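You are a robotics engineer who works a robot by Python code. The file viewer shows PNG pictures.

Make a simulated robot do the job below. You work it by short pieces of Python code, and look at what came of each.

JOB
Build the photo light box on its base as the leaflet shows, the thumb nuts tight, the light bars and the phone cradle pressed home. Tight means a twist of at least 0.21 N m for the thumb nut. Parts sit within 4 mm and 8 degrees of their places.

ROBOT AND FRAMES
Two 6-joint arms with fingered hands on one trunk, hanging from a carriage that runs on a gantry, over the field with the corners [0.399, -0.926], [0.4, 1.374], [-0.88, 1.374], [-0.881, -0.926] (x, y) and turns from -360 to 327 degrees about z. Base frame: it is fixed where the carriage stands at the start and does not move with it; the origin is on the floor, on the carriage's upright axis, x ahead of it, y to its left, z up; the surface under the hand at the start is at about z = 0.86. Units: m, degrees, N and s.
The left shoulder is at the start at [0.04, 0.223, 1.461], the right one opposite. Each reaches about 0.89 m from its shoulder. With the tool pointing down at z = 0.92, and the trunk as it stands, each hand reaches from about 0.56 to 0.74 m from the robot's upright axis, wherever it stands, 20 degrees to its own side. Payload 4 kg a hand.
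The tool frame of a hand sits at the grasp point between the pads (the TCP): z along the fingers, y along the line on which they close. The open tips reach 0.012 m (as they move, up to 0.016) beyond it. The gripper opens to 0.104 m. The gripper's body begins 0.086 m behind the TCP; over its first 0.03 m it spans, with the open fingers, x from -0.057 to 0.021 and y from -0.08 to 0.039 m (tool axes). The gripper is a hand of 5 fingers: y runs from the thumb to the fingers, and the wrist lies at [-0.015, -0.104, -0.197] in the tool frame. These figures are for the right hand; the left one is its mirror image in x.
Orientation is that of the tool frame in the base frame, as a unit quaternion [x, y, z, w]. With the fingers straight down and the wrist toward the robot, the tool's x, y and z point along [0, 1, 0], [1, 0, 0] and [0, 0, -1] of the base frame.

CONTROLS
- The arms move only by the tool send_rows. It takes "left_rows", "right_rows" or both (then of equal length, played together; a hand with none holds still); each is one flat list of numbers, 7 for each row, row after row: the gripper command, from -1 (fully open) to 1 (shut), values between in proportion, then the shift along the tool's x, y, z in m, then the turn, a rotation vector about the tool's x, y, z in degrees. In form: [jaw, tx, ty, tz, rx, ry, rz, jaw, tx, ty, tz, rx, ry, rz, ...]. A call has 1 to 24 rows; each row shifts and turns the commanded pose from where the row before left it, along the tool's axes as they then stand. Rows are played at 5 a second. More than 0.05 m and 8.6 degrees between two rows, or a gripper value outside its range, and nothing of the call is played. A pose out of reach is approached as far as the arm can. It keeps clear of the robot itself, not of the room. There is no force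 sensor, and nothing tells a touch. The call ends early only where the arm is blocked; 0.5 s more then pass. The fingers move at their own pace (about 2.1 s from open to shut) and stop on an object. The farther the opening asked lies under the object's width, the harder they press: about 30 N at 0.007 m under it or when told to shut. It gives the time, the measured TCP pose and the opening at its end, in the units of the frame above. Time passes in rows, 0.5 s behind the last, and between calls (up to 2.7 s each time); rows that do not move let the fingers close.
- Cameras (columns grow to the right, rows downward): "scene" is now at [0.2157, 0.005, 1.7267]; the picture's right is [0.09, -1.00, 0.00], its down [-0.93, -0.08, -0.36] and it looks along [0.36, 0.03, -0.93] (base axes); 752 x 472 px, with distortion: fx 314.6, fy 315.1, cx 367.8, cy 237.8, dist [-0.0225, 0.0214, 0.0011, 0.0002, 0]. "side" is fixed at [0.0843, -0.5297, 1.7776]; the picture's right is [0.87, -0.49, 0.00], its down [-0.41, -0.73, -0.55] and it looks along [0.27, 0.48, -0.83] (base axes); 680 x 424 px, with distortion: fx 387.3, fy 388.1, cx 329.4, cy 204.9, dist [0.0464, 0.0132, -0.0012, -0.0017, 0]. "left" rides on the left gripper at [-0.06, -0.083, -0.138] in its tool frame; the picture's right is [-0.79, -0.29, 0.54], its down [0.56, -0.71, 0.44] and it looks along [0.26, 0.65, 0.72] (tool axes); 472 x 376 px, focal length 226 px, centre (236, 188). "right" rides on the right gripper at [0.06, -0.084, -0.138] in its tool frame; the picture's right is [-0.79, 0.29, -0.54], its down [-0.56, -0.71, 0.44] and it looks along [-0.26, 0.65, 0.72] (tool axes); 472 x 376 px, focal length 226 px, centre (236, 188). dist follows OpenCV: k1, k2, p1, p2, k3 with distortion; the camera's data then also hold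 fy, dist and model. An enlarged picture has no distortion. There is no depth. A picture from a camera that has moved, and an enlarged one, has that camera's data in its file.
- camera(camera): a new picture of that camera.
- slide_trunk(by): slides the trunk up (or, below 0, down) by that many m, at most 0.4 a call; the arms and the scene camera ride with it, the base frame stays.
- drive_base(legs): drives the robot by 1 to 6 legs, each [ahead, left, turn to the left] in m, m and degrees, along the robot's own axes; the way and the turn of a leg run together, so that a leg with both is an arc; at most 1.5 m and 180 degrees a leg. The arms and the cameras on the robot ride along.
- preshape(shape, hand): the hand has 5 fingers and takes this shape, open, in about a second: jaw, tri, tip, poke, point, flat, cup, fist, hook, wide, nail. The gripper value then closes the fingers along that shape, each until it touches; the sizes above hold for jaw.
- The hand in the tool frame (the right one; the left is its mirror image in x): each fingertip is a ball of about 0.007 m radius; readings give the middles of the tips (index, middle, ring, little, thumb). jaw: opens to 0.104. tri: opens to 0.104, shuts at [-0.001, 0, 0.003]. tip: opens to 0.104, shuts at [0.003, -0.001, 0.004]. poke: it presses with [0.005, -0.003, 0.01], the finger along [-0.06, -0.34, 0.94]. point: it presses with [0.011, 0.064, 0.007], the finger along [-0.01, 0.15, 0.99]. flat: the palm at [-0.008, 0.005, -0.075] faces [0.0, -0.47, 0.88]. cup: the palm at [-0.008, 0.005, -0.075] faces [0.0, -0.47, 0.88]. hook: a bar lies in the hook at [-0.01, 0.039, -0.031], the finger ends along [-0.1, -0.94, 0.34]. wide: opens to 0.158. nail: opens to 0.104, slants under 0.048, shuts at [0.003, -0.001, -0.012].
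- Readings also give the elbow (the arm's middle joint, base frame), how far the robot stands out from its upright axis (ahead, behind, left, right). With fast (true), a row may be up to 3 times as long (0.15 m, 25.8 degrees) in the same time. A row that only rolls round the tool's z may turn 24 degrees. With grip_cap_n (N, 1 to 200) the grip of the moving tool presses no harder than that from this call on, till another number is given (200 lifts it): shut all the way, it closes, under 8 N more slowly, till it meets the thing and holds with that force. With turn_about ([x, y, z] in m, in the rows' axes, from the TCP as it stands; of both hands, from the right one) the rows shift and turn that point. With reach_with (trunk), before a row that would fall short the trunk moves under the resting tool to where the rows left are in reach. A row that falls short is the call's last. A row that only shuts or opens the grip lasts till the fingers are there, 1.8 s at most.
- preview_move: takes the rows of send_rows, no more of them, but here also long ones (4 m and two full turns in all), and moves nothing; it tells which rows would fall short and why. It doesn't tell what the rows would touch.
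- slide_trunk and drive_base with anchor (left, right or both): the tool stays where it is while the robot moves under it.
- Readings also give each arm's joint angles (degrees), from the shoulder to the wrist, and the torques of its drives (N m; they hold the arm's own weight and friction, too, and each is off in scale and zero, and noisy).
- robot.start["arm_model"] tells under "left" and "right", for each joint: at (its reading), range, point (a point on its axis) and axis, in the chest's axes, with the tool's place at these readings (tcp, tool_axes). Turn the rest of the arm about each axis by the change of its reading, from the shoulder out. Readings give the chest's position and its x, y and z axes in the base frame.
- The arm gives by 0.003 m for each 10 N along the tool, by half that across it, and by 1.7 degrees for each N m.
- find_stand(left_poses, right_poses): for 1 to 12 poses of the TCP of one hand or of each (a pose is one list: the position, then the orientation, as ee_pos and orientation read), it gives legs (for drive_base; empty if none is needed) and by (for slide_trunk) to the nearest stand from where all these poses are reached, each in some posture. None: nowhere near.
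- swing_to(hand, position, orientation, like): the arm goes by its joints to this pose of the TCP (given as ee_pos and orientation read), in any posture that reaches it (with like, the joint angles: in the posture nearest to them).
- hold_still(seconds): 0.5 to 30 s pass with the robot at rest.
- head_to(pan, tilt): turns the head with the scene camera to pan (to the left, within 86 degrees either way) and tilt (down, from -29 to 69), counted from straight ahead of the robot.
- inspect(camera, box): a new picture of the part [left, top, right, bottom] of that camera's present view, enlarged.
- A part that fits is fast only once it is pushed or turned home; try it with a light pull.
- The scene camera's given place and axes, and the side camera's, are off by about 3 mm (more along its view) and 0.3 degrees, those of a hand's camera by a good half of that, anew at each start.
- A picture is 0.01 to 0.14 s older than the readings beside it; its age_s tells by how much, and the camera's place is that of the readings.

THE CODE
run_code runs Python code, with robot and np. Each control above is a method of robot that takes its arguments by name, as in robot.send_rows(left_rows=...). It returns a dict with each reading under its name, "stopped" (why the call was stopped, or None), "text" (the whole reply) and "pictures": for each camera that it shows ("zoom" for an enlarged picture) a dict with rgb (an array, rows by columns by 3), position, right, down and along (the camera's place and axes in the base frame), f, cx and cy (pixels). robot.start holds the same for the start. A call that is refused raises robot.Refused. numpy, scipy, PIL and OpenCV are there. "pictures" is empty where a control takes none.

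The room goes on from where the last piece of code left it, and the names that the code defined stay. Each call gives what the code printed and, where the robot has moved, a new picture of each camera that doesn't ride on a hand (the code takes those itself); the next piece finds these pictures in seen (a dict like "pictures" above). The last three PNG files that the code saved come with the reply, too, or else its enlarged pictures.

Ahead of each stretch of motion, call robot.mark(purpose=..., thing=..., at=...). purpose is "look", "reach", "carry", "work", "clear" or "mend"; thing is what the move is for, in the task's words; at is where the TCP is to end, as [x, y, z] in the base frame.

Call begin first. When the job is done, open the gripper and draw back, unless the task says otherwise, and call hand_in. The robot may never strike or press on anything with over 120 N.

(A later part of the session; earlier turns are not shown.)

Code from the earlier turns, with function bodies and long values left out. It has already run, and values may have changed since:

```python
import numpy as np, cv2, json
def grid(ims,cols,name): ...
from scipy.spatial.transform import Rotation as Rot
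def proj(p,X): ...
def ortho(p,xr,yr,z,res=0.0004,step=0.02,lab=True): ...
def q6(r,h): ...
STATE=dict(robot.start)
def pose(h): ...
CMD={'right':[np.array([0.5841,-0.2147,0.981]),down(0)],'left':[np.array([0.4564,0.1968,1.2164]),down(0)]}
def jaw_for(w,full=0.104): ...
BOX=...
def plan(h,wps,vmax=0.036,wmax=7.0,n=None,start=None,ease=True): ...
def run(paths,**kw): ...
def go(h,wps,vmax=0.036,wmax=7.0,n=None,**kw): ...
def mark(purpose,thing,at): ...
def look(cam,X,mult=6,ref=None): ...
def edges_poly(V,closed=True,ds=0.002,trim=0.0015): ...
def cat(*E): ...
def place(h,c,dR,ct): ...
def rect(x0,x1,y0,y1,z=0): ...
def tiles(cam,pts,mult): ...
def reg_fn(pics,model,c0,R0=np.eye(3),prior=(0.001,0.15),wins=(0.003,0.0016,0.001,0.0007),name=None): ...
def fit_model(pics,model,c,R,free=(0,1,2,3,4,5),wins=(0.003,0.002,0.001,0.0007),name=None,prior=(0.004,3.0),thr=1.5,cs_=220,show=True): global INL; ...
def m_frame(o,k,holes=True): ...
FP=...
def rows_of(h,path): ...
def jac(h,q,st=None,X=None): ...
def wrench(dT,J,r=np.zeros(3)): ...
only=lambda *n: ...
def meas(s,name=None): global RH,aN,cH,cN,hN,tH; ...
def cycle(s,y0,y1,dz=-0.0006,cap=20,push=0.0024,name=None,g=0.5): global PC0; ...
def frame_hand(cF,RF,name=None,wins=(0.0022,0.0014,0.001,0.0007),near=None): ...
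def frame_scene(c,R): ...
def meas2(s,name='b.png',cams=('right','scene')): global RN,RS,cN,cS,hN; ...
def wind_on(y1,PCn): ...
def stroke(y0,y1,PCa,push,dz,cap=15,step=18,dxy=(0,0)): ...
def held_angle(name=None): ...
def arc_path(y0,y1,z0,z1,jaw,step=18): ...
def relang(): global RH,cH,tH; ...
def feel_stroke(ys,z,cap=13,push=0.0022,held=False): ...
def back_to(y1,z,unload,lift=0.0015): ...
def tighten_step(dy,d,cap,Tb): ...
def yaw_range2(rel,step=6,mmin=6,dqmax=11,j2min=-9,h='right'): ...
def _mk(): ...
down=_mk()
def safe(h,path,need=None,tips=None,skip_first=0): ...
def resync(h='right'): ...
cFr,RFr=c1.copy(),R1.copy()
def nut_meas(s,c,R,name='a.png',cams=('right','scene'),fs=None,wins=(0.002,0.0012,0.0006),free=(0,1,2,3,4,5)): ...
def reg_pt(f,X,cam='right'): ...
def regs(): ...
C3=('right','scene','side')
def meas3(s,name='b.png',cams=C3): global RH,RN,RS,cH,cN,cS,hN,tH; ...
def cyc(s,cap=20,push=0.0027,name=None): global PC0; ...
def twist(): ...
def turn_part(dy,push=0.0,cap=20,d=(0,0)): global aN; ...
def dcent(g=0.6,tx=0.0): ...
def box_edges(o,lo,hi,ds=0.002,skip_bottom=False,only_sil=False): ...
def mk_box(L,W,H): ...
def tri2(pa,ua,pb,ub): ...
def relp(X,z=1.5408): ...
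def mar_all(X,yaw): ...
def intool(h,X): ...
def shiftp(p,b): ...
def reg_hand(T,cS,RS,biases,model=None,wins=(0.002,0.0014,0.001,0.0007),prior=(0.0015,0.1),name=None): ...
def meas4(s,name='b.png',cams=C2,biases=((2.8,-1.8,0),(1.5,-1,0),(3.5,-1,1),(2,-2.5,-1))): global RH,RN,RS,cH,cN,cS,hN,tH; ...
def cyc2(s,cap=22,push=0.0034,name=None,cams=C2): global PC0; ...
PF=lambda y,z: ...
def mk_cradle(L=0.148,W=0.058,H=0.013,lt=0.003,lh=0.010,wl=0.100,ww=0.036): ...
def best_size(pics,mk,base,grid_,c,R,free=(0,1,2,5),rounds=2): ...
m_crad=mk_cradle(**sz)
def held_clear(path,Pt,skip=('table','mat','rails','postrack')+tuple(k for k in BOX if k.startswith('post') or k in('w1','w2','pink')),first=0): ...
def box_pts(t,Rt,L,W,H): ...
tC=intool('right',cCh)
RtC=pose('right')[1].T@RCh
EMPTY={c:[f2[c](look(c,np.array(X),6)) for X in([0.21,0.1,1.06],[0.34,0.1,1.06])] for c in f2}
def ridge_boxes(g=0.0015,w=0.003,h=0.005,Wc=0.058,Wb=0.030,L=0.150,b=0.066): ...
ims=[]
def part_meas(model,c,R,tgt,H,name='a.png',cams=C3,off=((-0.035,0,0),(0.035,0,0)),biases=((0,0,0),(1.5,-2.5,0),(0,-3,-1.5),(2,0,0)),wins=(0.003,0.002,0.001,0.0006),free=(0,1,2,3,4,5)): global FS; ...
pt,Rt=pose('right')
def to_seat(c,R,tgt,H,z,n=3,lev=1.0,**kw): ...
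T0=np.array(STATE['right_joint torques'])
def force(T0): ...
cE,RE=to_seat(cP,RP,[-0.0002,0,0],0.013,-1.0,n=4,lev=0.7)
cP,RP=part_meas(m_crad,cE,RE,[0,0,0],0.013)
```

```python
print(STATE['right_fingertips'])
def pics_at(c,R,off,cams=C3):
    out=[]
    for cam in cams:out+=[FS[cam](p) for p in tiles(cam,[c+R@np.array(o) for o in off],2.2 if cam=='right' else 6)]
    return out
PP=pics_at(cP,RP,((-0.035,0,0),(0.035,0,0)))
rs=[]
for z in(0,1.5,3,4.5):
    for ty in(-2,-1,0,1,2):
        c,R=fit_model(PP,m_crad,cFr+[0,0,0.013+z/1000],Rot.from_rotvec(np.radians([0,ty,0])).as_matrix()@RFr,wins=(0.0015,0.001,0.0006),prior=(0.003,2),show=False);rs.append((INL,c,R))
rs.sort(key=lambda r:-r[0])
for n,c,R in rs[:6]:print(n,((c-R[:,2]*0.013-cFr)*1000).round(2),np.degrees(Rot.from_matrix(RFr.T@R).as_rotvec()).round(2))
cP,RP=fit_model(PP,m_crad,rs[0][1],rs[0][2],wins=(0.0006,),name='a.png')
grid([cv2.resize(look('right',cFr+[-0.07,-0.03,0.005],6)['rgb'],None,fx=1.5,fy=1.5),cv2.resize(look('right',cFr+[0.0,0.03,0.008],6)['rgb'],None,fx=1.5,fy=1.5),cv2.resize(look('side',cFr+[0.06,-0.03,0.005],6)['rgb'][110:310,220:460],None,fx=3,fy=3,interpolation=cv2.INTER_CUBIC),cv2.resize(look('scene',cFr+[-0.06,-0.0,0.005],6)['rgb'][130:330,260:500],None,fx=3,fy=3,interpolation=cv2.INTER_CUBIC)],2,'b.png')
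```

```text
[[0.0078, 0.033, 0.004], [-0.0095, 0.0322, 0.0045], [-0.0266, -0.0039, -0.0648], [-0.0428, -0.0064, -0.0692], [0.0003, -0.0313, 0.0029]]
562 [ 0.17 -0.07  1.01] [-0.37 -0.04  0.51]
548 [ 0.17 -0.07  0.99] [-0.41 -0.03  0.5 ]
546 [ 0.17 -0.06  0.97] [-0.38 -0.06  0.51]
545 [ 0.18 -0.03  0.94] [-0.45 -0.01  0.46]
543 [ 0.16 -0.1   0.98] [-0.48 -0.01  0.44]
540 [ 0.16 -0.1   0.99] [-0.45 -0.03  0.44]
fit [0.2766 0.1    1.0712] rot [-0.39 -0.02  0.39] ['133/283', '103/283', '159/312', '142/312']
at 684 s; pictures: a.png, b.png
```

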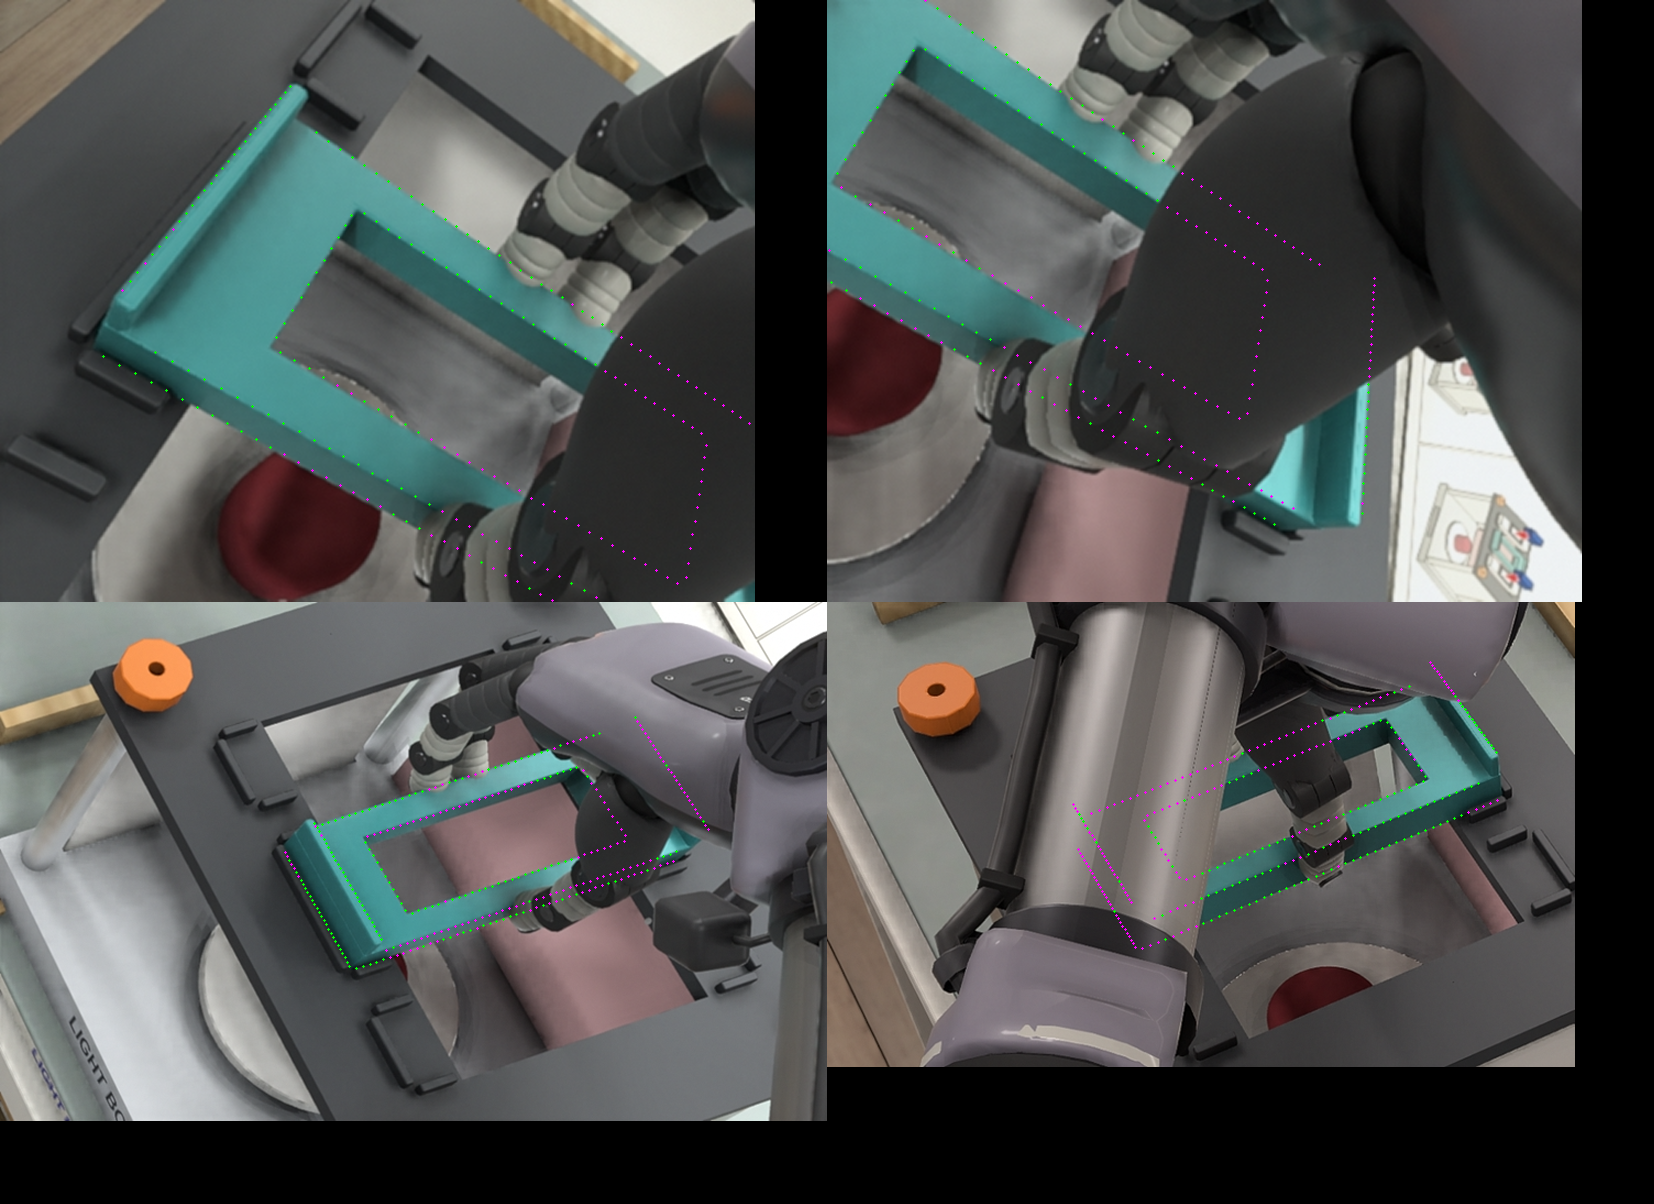

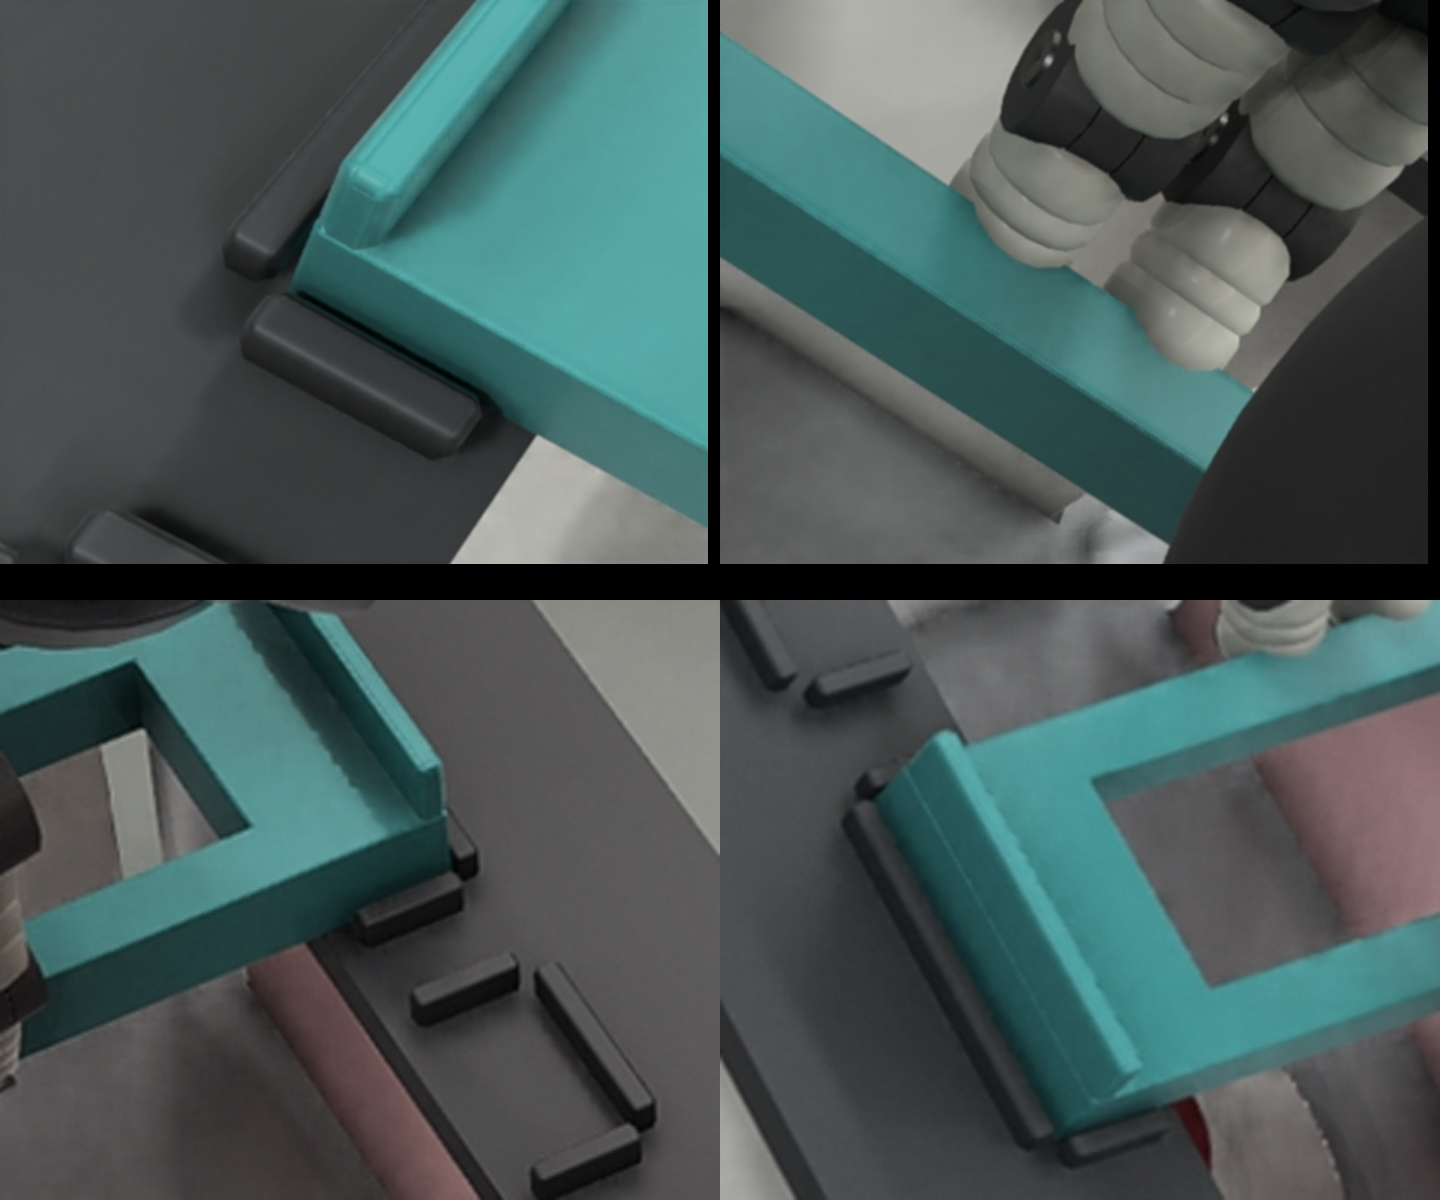

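```python
p0,R0_=CMD['right'];pIn=p0.copy()
pa=[(p0-[0,0,z/1000],R0_,1.0) for z in(1.5,3.5,5.5,7)]
mark('work','phone cradle',pa[-1][0]+[0,0,0.007]);r=run({'right':pa});print(STATE['right_joint torques'],STATE['right_fingertips']);force(T0)
cP,RP=part_meas(m_crad,cP-[0,0,0.0005],RP,[0,0,0],0.013,wins=(0.002,0.001,0.0006))
```

```text
right tcp [0.2764 0.1007 1.0683] err mm [1.2 0.4 8. ] deg [-0.16 -0.12  0.25] open 0.0456 q [ 33.6  19.6  60.6  38.4 -64.7 -37.4] t 685.2
[11.1, 4.23, -0.41, 2.97, -0.58, 0.88, -0.26] [[0.0085, 0.0313, 0.004], [-0.0101, 0.031, 0.0033], [-0.0266, -0.0039, -0.0648], [-0.0428, -0.0064, -0.0692], [0.0003, -0.0313, 0.0029]]
force [  4.1   5.8 -15.4] twist 0.087 +- 0.077
  hand camera off by [-1.2 -1.9 -1.6] [ 0.13  0.05 -0.31] inl 183
  camera off by [ 0.1 -0.7 -1.9] [ 0.07 -0.03 -0.22]
  camera off by [ 0.2  1.2 -1.7] [ 0.07  0.04 -0.17]
fit [0.2765 0.0998 1.0711] rot [-0.54 -0.06  0.25] ['130/283', '95/283', '166/312', '136/312']
bottom - seat mm [ 0.04 -0.25  0.94] rot deg [-0.54 -0.06  0.37]
at 685 s; pictures: scene, side, a.png
```

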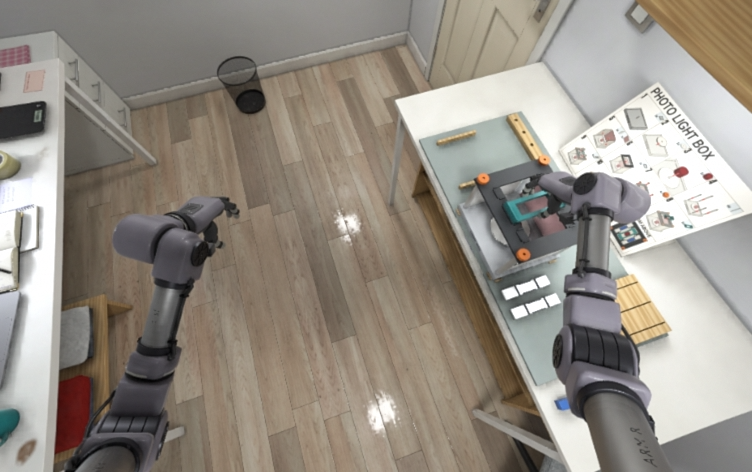

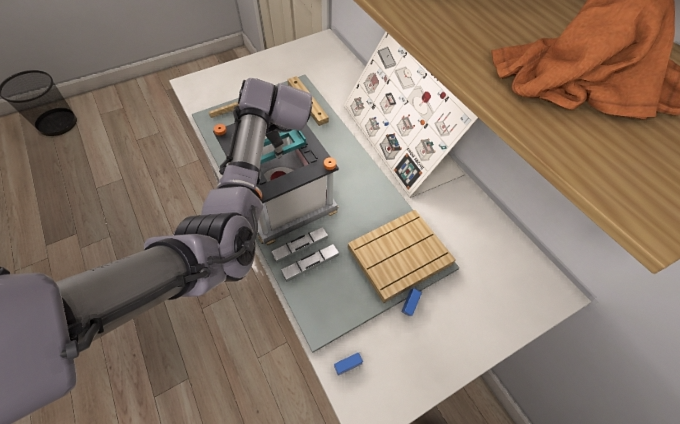

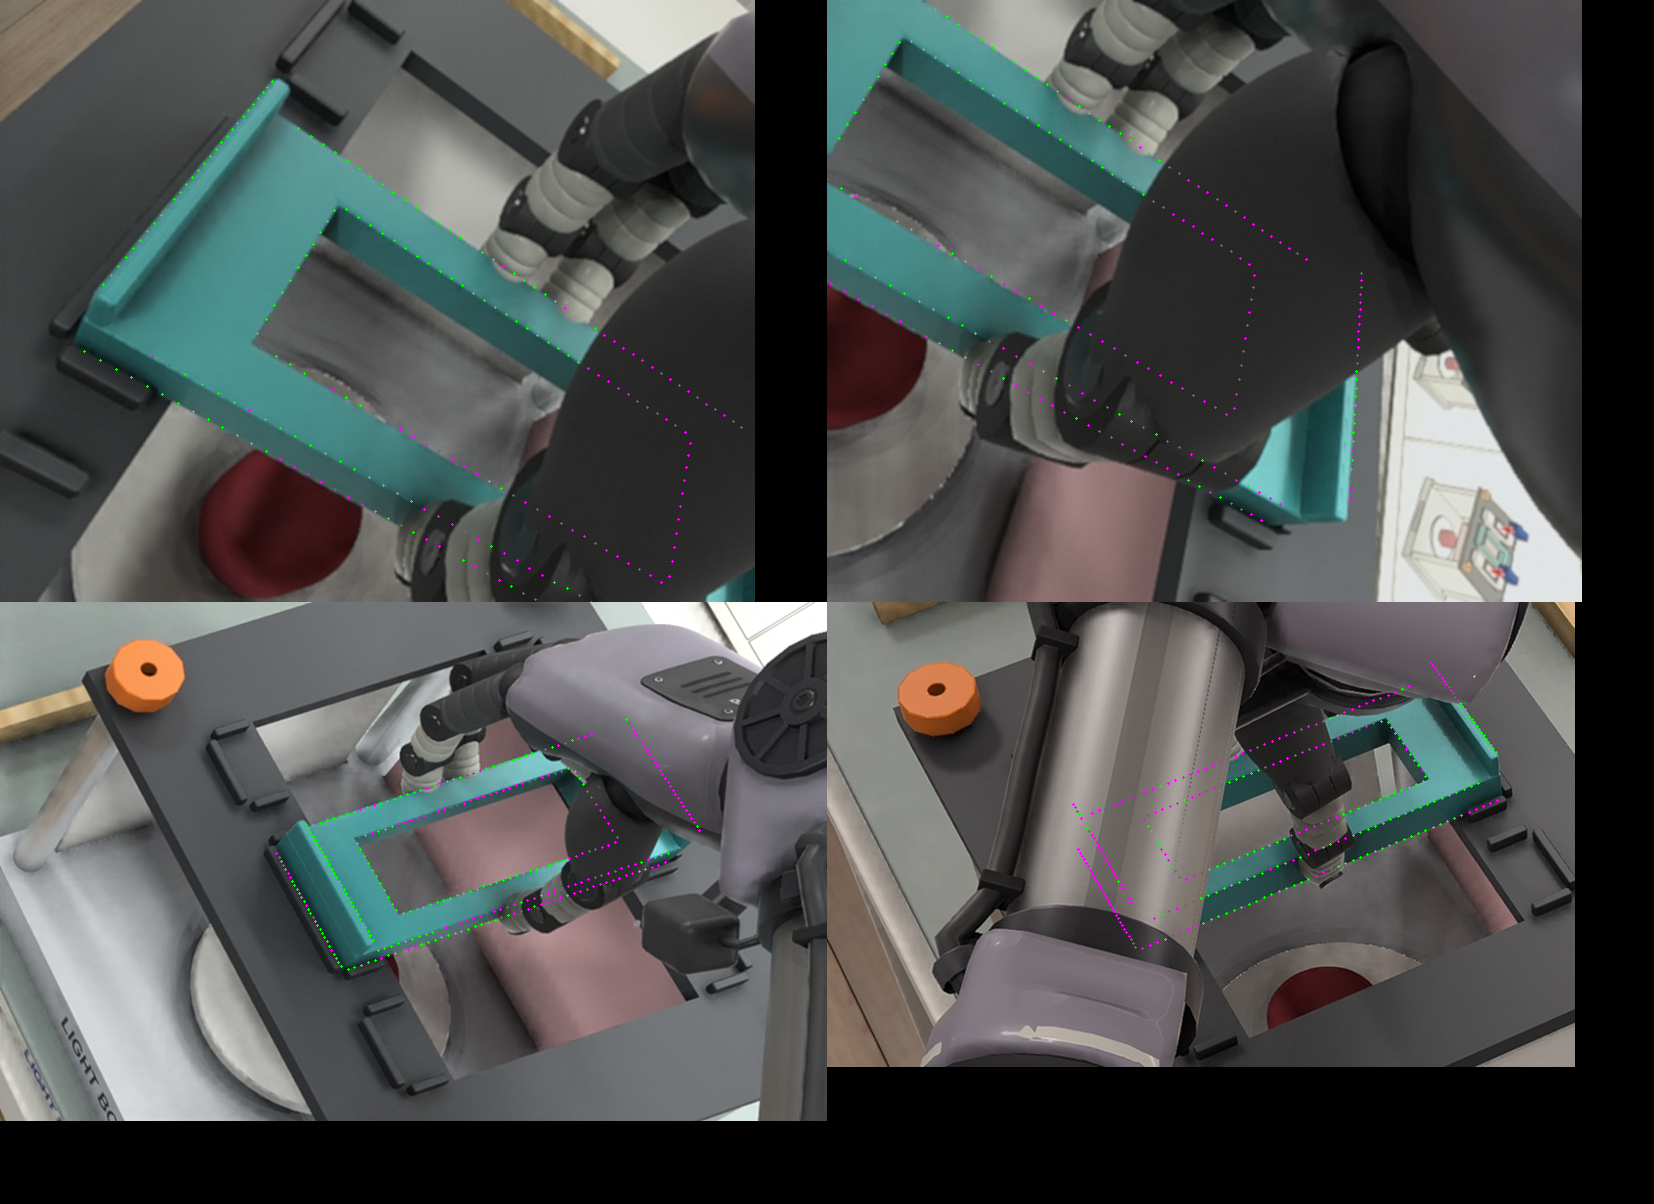

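```python
p0,R0_=CMD['right']
pa=[(pIn+[0,0,z/1000],R0_,1.0) for z in(-3,1,3.4)]
mark('work','phone cradle',pa[-1][0]);r=run({'right':pa});print(STATE['right_joint torques'],STATE['right_fingertips']);force(T0)
cP,RP=part_meas(m_crad,cP+[0,0,0.0007],RP,[0,0,0],0.013,wins=(0.002,0.001,0.0006))
```

```text
right tcp [0.2762 0.1011 1.0702] err mm [ 1.   0.8 -0.5] deg [-0.39 -0.12  0.14] open 0.0453 q [ 33.5  19.8  61.1  38.4 -65.3 -37. ] t 686.0
[17.33, 6.08, -0.38, 8.19, -0.4, 0.38, 0.11] [[0.0085, 0.0313, 0.004], [-0.0106, 0.0322, 0.0034], [-0.0266, -0.0039, -0.0648], [-0.0428, -0.0064, -0.0692], [0.0003, -0.0313, 0.0029]]
force [-0.8 -1.3  1.8] twist -0.062 +- 0.076
  hand camera off by [-1.3 -2.3  0.3] [ 0.08 -0.11 -0.24] inl 192
  camera off by [-0.1 -0.9 -2. ] [ 0.07 -0.02 -0.23]
  camera off by [ 0.1  1.  -1.7] [ 0.05  0.03 -0.19]
fit [0.2763 0.0997 1.0714] rot [-0.25 -0.18  0.21] ['99/283', '204/312', '154/312']
bottom - seat mm [-0.12 -0.31  1.16] rot deg [-0.25 -0.18  0.32]
at 686 s; pictures: scene, side, a.png
```

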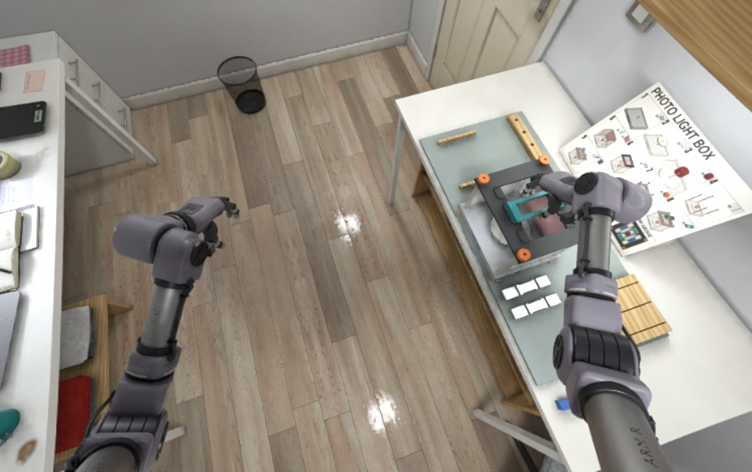

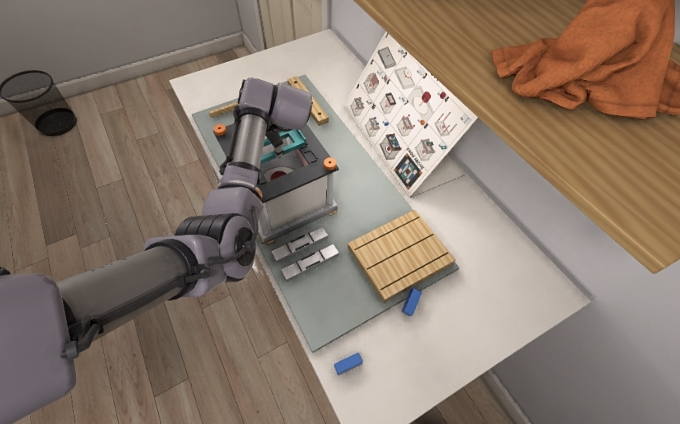

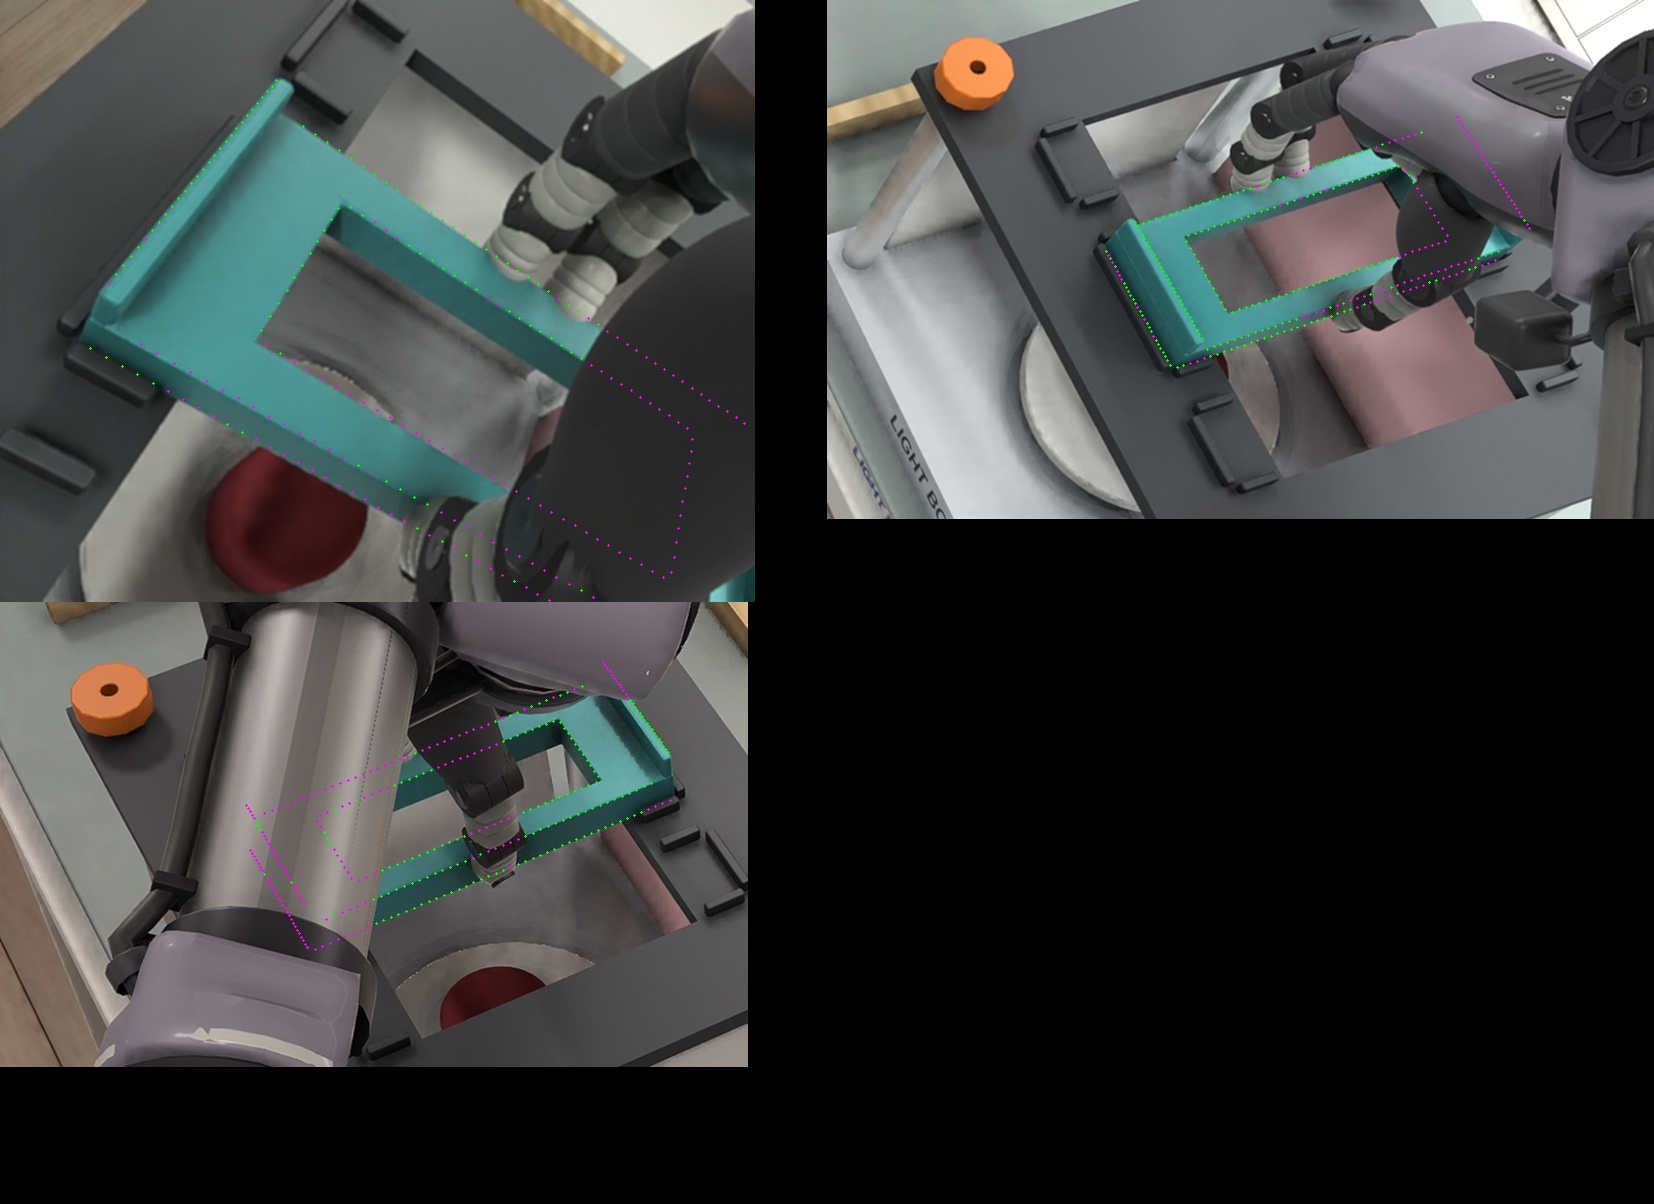

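```python
pa=[(pIn+[0,0,0.005],R0_,1.0)]*1
r=run({'right':pa});print(STATE['right_joint torques'],STATE['right_fingertips']);force(T0)
cP,RP=part_meas(m_crad,cP+[0,0,0.0005],RP,[0,0,0],0.013,wins=(0.002,0.001,0.0006))
```

```text
right tcp [0.2759 0.1008 1.0706] err mm [ 0.7  0.5 -1.7] deg [-0.16 -0.01  0.02] open 0.0451 q [ 33.4  19.8  61.3  38.4 -65.4 -36.9] t 686.4
[18.11, 6.92, -0.62, 9.59, -0.19, 0.45, 0.01] [[0.0082, 0.0312, 0.0039], [-0.0106, 0.0322, 0.0034], [-0.0266, -0.0039, -0.0648], [-0.0428, -0.0064, -0.0692], [0.0003, -0.0313, 0.0029]]
force [-1.2 -1.8  4.7] twist 0.112 +- 0.076
  hand camera off by [-1.7 -2.4  0.3] [ 0.06 -0.04 -0.25] inl 193
  camera off by [-0.4 -1.1 -1.9] [ 0.07  0.01 -0.22]
  camera off by [-0.2  0.7 -1.3] [ 0.04  0.06 -0.18]
fit [0.2763 0.0997 1.0713] rot [-0.19 -0.21  0.17] ['108/283', '196/312', '153/312']
bottom - seat mm [-0.1  -0.3   1.14] rot deg [-0.19 -0.21  0.29]
at 687 s; pictures: scene, side, a.png
```

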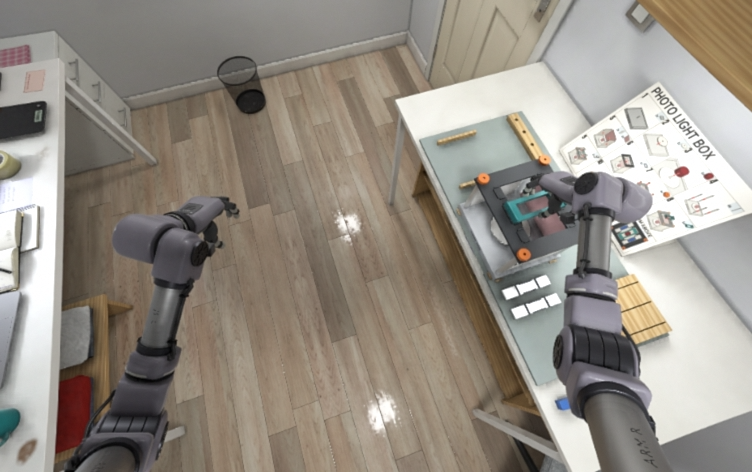

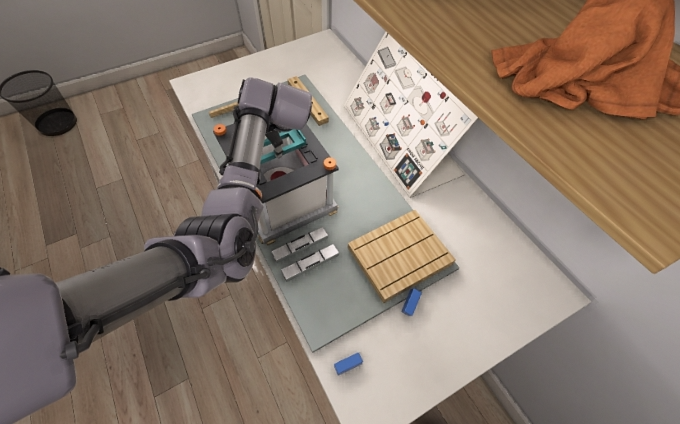

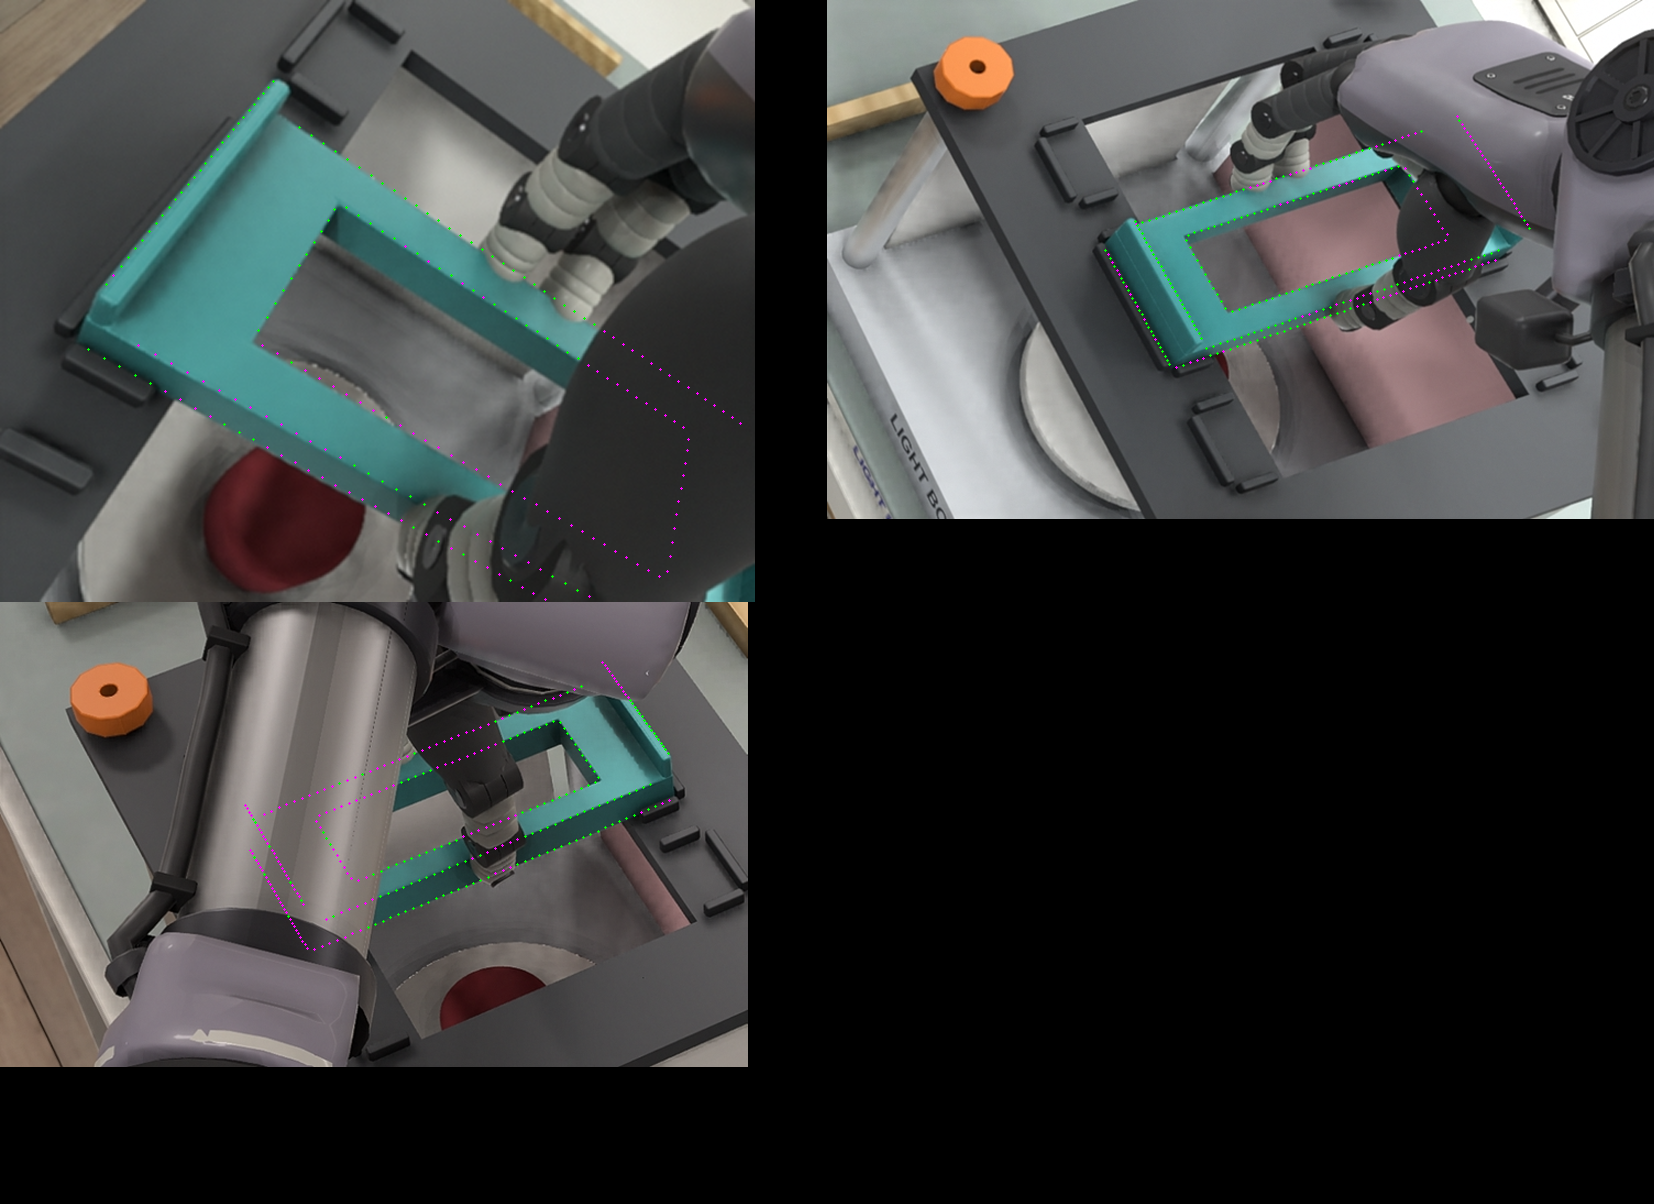

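```python
pN=pIn+[0,0,0.002]
mark('clear','phone cradle',pN+[0,0,0.04]);r=run({'right':[(pN,R0_,1.0),(pN,R0_,jaw_for(0.070))]});print(STATE['right_fingertips'])
BOX['partCr']=([0.2012,0.0708,1.057],[0.3514,0.1288,1.0712]);BOX['partLipN']=([0.2012,0.0708,1.057],[0.2045,0.1288,1.0815]);BOX['partLipF']=([0.348,0.0708,1.057],[0.3514,0.1288,1.0815])
cP,RP=part_meas(m_crad,cP,RP,[0,0,0],0.014,wins=(0.002,0.001,0.0006),name=None)
pbs=look('side',np.array([0.247,-0.11,0.885]),6);pbc=look('scene',np.array([0.247,-0.11,0.885]),6)
grid([ortho(p,(0.16,0.33),(-0.165,-0.055),z,res=0.0002,step=0.01) for p in(pbs,pbc) for z in(0.888,0.893)],4,'a.png')
```

```text
right tcp [0.2763 0.1013 1.0703] err mm [1.1 1.  1. ] deg [-0.16 -0.12  0.14] open 0.0715 q [ 33.5  19.8  61.   38.5 -65.2 -37.2] t 688.1
[[0.0084, 0.0421, 0.0036], [-0.0105, 0.0433, 0.0034], [-0.0262, -0.0073, -0.0564], [-0.0417, -0.0092, -0.0625], [0.0, -0.0433, 0.0037]]
  hand camera off by [-1.3 -2.1  0.1] [ 0.06 -0.06 -0.24] inl 189
  camera off by [-0.1 -0.9 -2. ] [ 0.07 -0.01 -0.21]
  camera off by [ 0.1  1.  -1.6] [ 0.04  0.04 -0.18]
fit [0.2764 0.0998 1.0712] rot [-0.36 -0.12  0.21] ['94/283', '213/312', '148/312']
bottom - seat mm [-0.05 -0.24 -0.04] rot deg [-0.36 -0.12  0.33]
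at 688 s; pictures: scene, side, a.png
```

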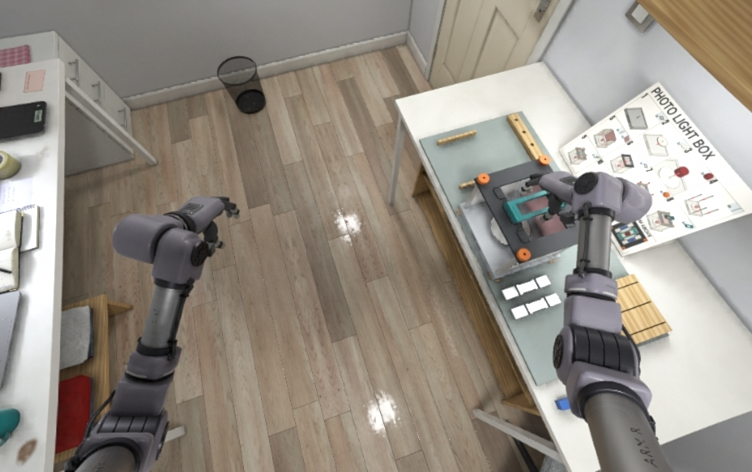

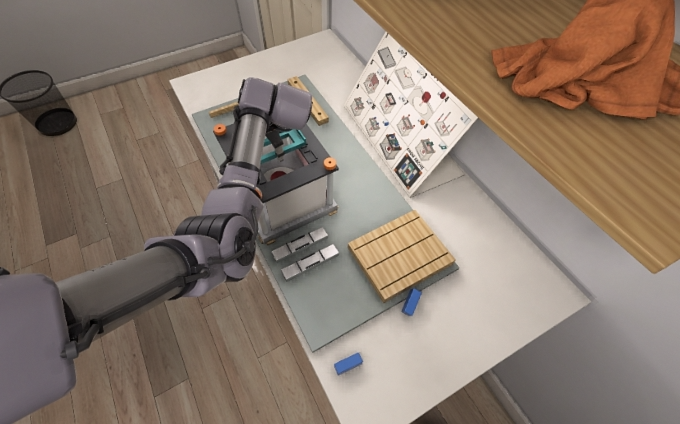

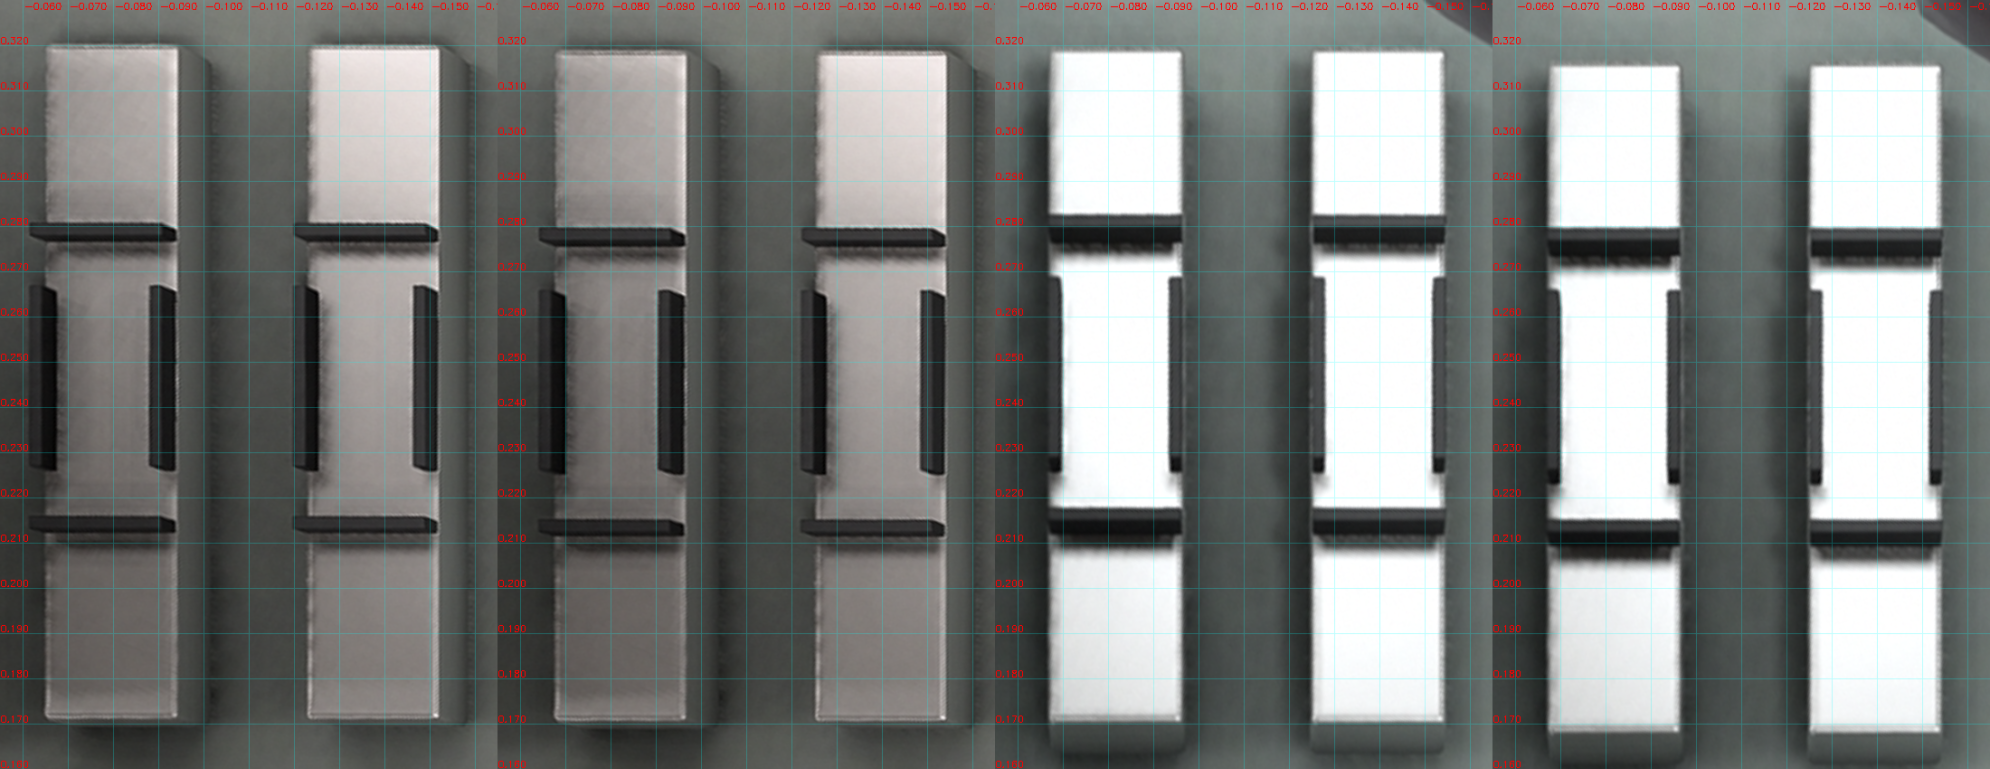

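```python
def mk_bar(L=0.1495,W=0.0295,H=0.014,rh=0.005,xi=0.031,rw=0.003,yi=0.012,sl=0.040):
    def m(o,k):
        E=[]
        for sy in(1,-1):
            for x0,x1 in((-L/2,-xi-rw-0.004),(xi+rw+0.004,L/2)):E.append(edges_poly([[x0,sy*W/2,0],[x1,sy*W/2,0]],False,0.002,0.002))
            if sy*o[1]>W/2+0.01:E.append(edges_poly([[-L/2,sy*W/2,-H],[L/2,sy*W/2,-H]],False,0.004,0.002))
        for sx in(1,-1):
            E.append(edges_poly([[sx*L/2,-W/2,0],[sx*L/2,W/2,0]],False,0.0015,0.002))
            a,b=sorted([sx*xi,sx*(xi+rw)]);x=b if o[0]<(a+b)/2 else a
            E.append(edges_poly([[x,-W/2,rh],[x,W/2,rh]],False,0.0015,0.003))
        for sy in(1,-1):
            a,b=sorted([sy*yi,sy*W/2]);y=b if o[1]<(a+b)/2 else a
            E.append(edges_poly([[-sl/2,y,rh],[sl/2,y,rh]],False,0.002,0.003))
        return cat(*E)
    return m
cB2=np.array([0.2453,-0.138,0.888]);cB1=np.array([0.2453,-0.0803,0.888])
sz,cB2,RB2=best_size([pbs,pbc],mk_bar,{},{'W':[0.0285,0.029,0.0295,0.030],'L':[0.148,0.149,0.150],'rh':[0.004,0.005,0.006],'xi':[0.0305,0.031,0.0315],'yi':[0.0115,0.012,0.0125]},cB2,np.eye(3))
print(sz);m_bar=mk_bar(**sz)
cB2,RB2=fit_model([pbs,pbc],m_bar,cB2,RB2,free=(0,1,2,5),wins=(0.001,0.0006),name='a.png')
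cB1,RB1=fit_model([pbs,pbc],m_bar,cB1,RB2,free=(0,1,2,5),wins=(0.002,0.001,0.0006))
p0,R0_=CMD['right'];Rg=down(90);pg=np.r_[cB2[:2],0.8865];ph=pg+[0,0,0.04];JB=jaw_for(0.043)
pa=plan('right',[(p0+[0,0,0.04],R0_),([0.268,0.0,1.118],Rg,jaw_for(0.06)),([0.252,-0.125,1.08],Rg,JB),(ph+[0,-0.003,0.06],Rg,JB),(ph,Rg,JB)])
safe('right',pa,skip_first=3);print(robot.preview_move(right_rows=rows_of('right',pa))['text'][:100])
```

```text
W [(28.5, np.float64(0.57)), (29.0, np.float64(0.62)), (29.5, np.float64(0.69)), (30.0, np.float64(0.64))]
L [(148.0, np.float64(0.61)), (149.0, np.float64(0.65)), (150.0, np.float64(0.69))]
rh [(4.0, np.float64(0.47)), (5.0, np.float64(0.57)), (6.0, np.float64(0.69))]
xi [(30.5, np.float64(0.69)), (31.0, np.float64(0.67)), (31.5, np.float64(0.52))]
yi [(11.5, np.float64(0.63)), (12.0, np.float64(0.68)), (12.5, np.float64(0.63))]
{'W': 0.0295, 'L': 0.15, 'rh': 0.006, 'xi': 0.0305, 'yi': 0.012}
fit [ 0.2462 -0.1365  0.8866] rot [ 0.    0.   -0.01] ['164/225', '124/188']
fit [ 0.244  -0.0814  0.8918] rot [0.   0.   0.06] ['135/225', '109/225']
17 rows, margin 37.9 step 9.2 {'shelf': (0.131, 'shelf', 'wmotor', 3), 'leaf': (0.295, 'leaf0', 'knuck', 16), 'box': (0.03, 'partCr', 'f0', 3), 'low': (0.039, 'table', 'f4', 16)} end [ -7.  34.  79.  61. -44. -43.]
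every row is in reach
right fingertips at the last pose, as now bent (base frame): [[0.237, -0.095,
at 688 s; pictures: scene, side, a.png
```

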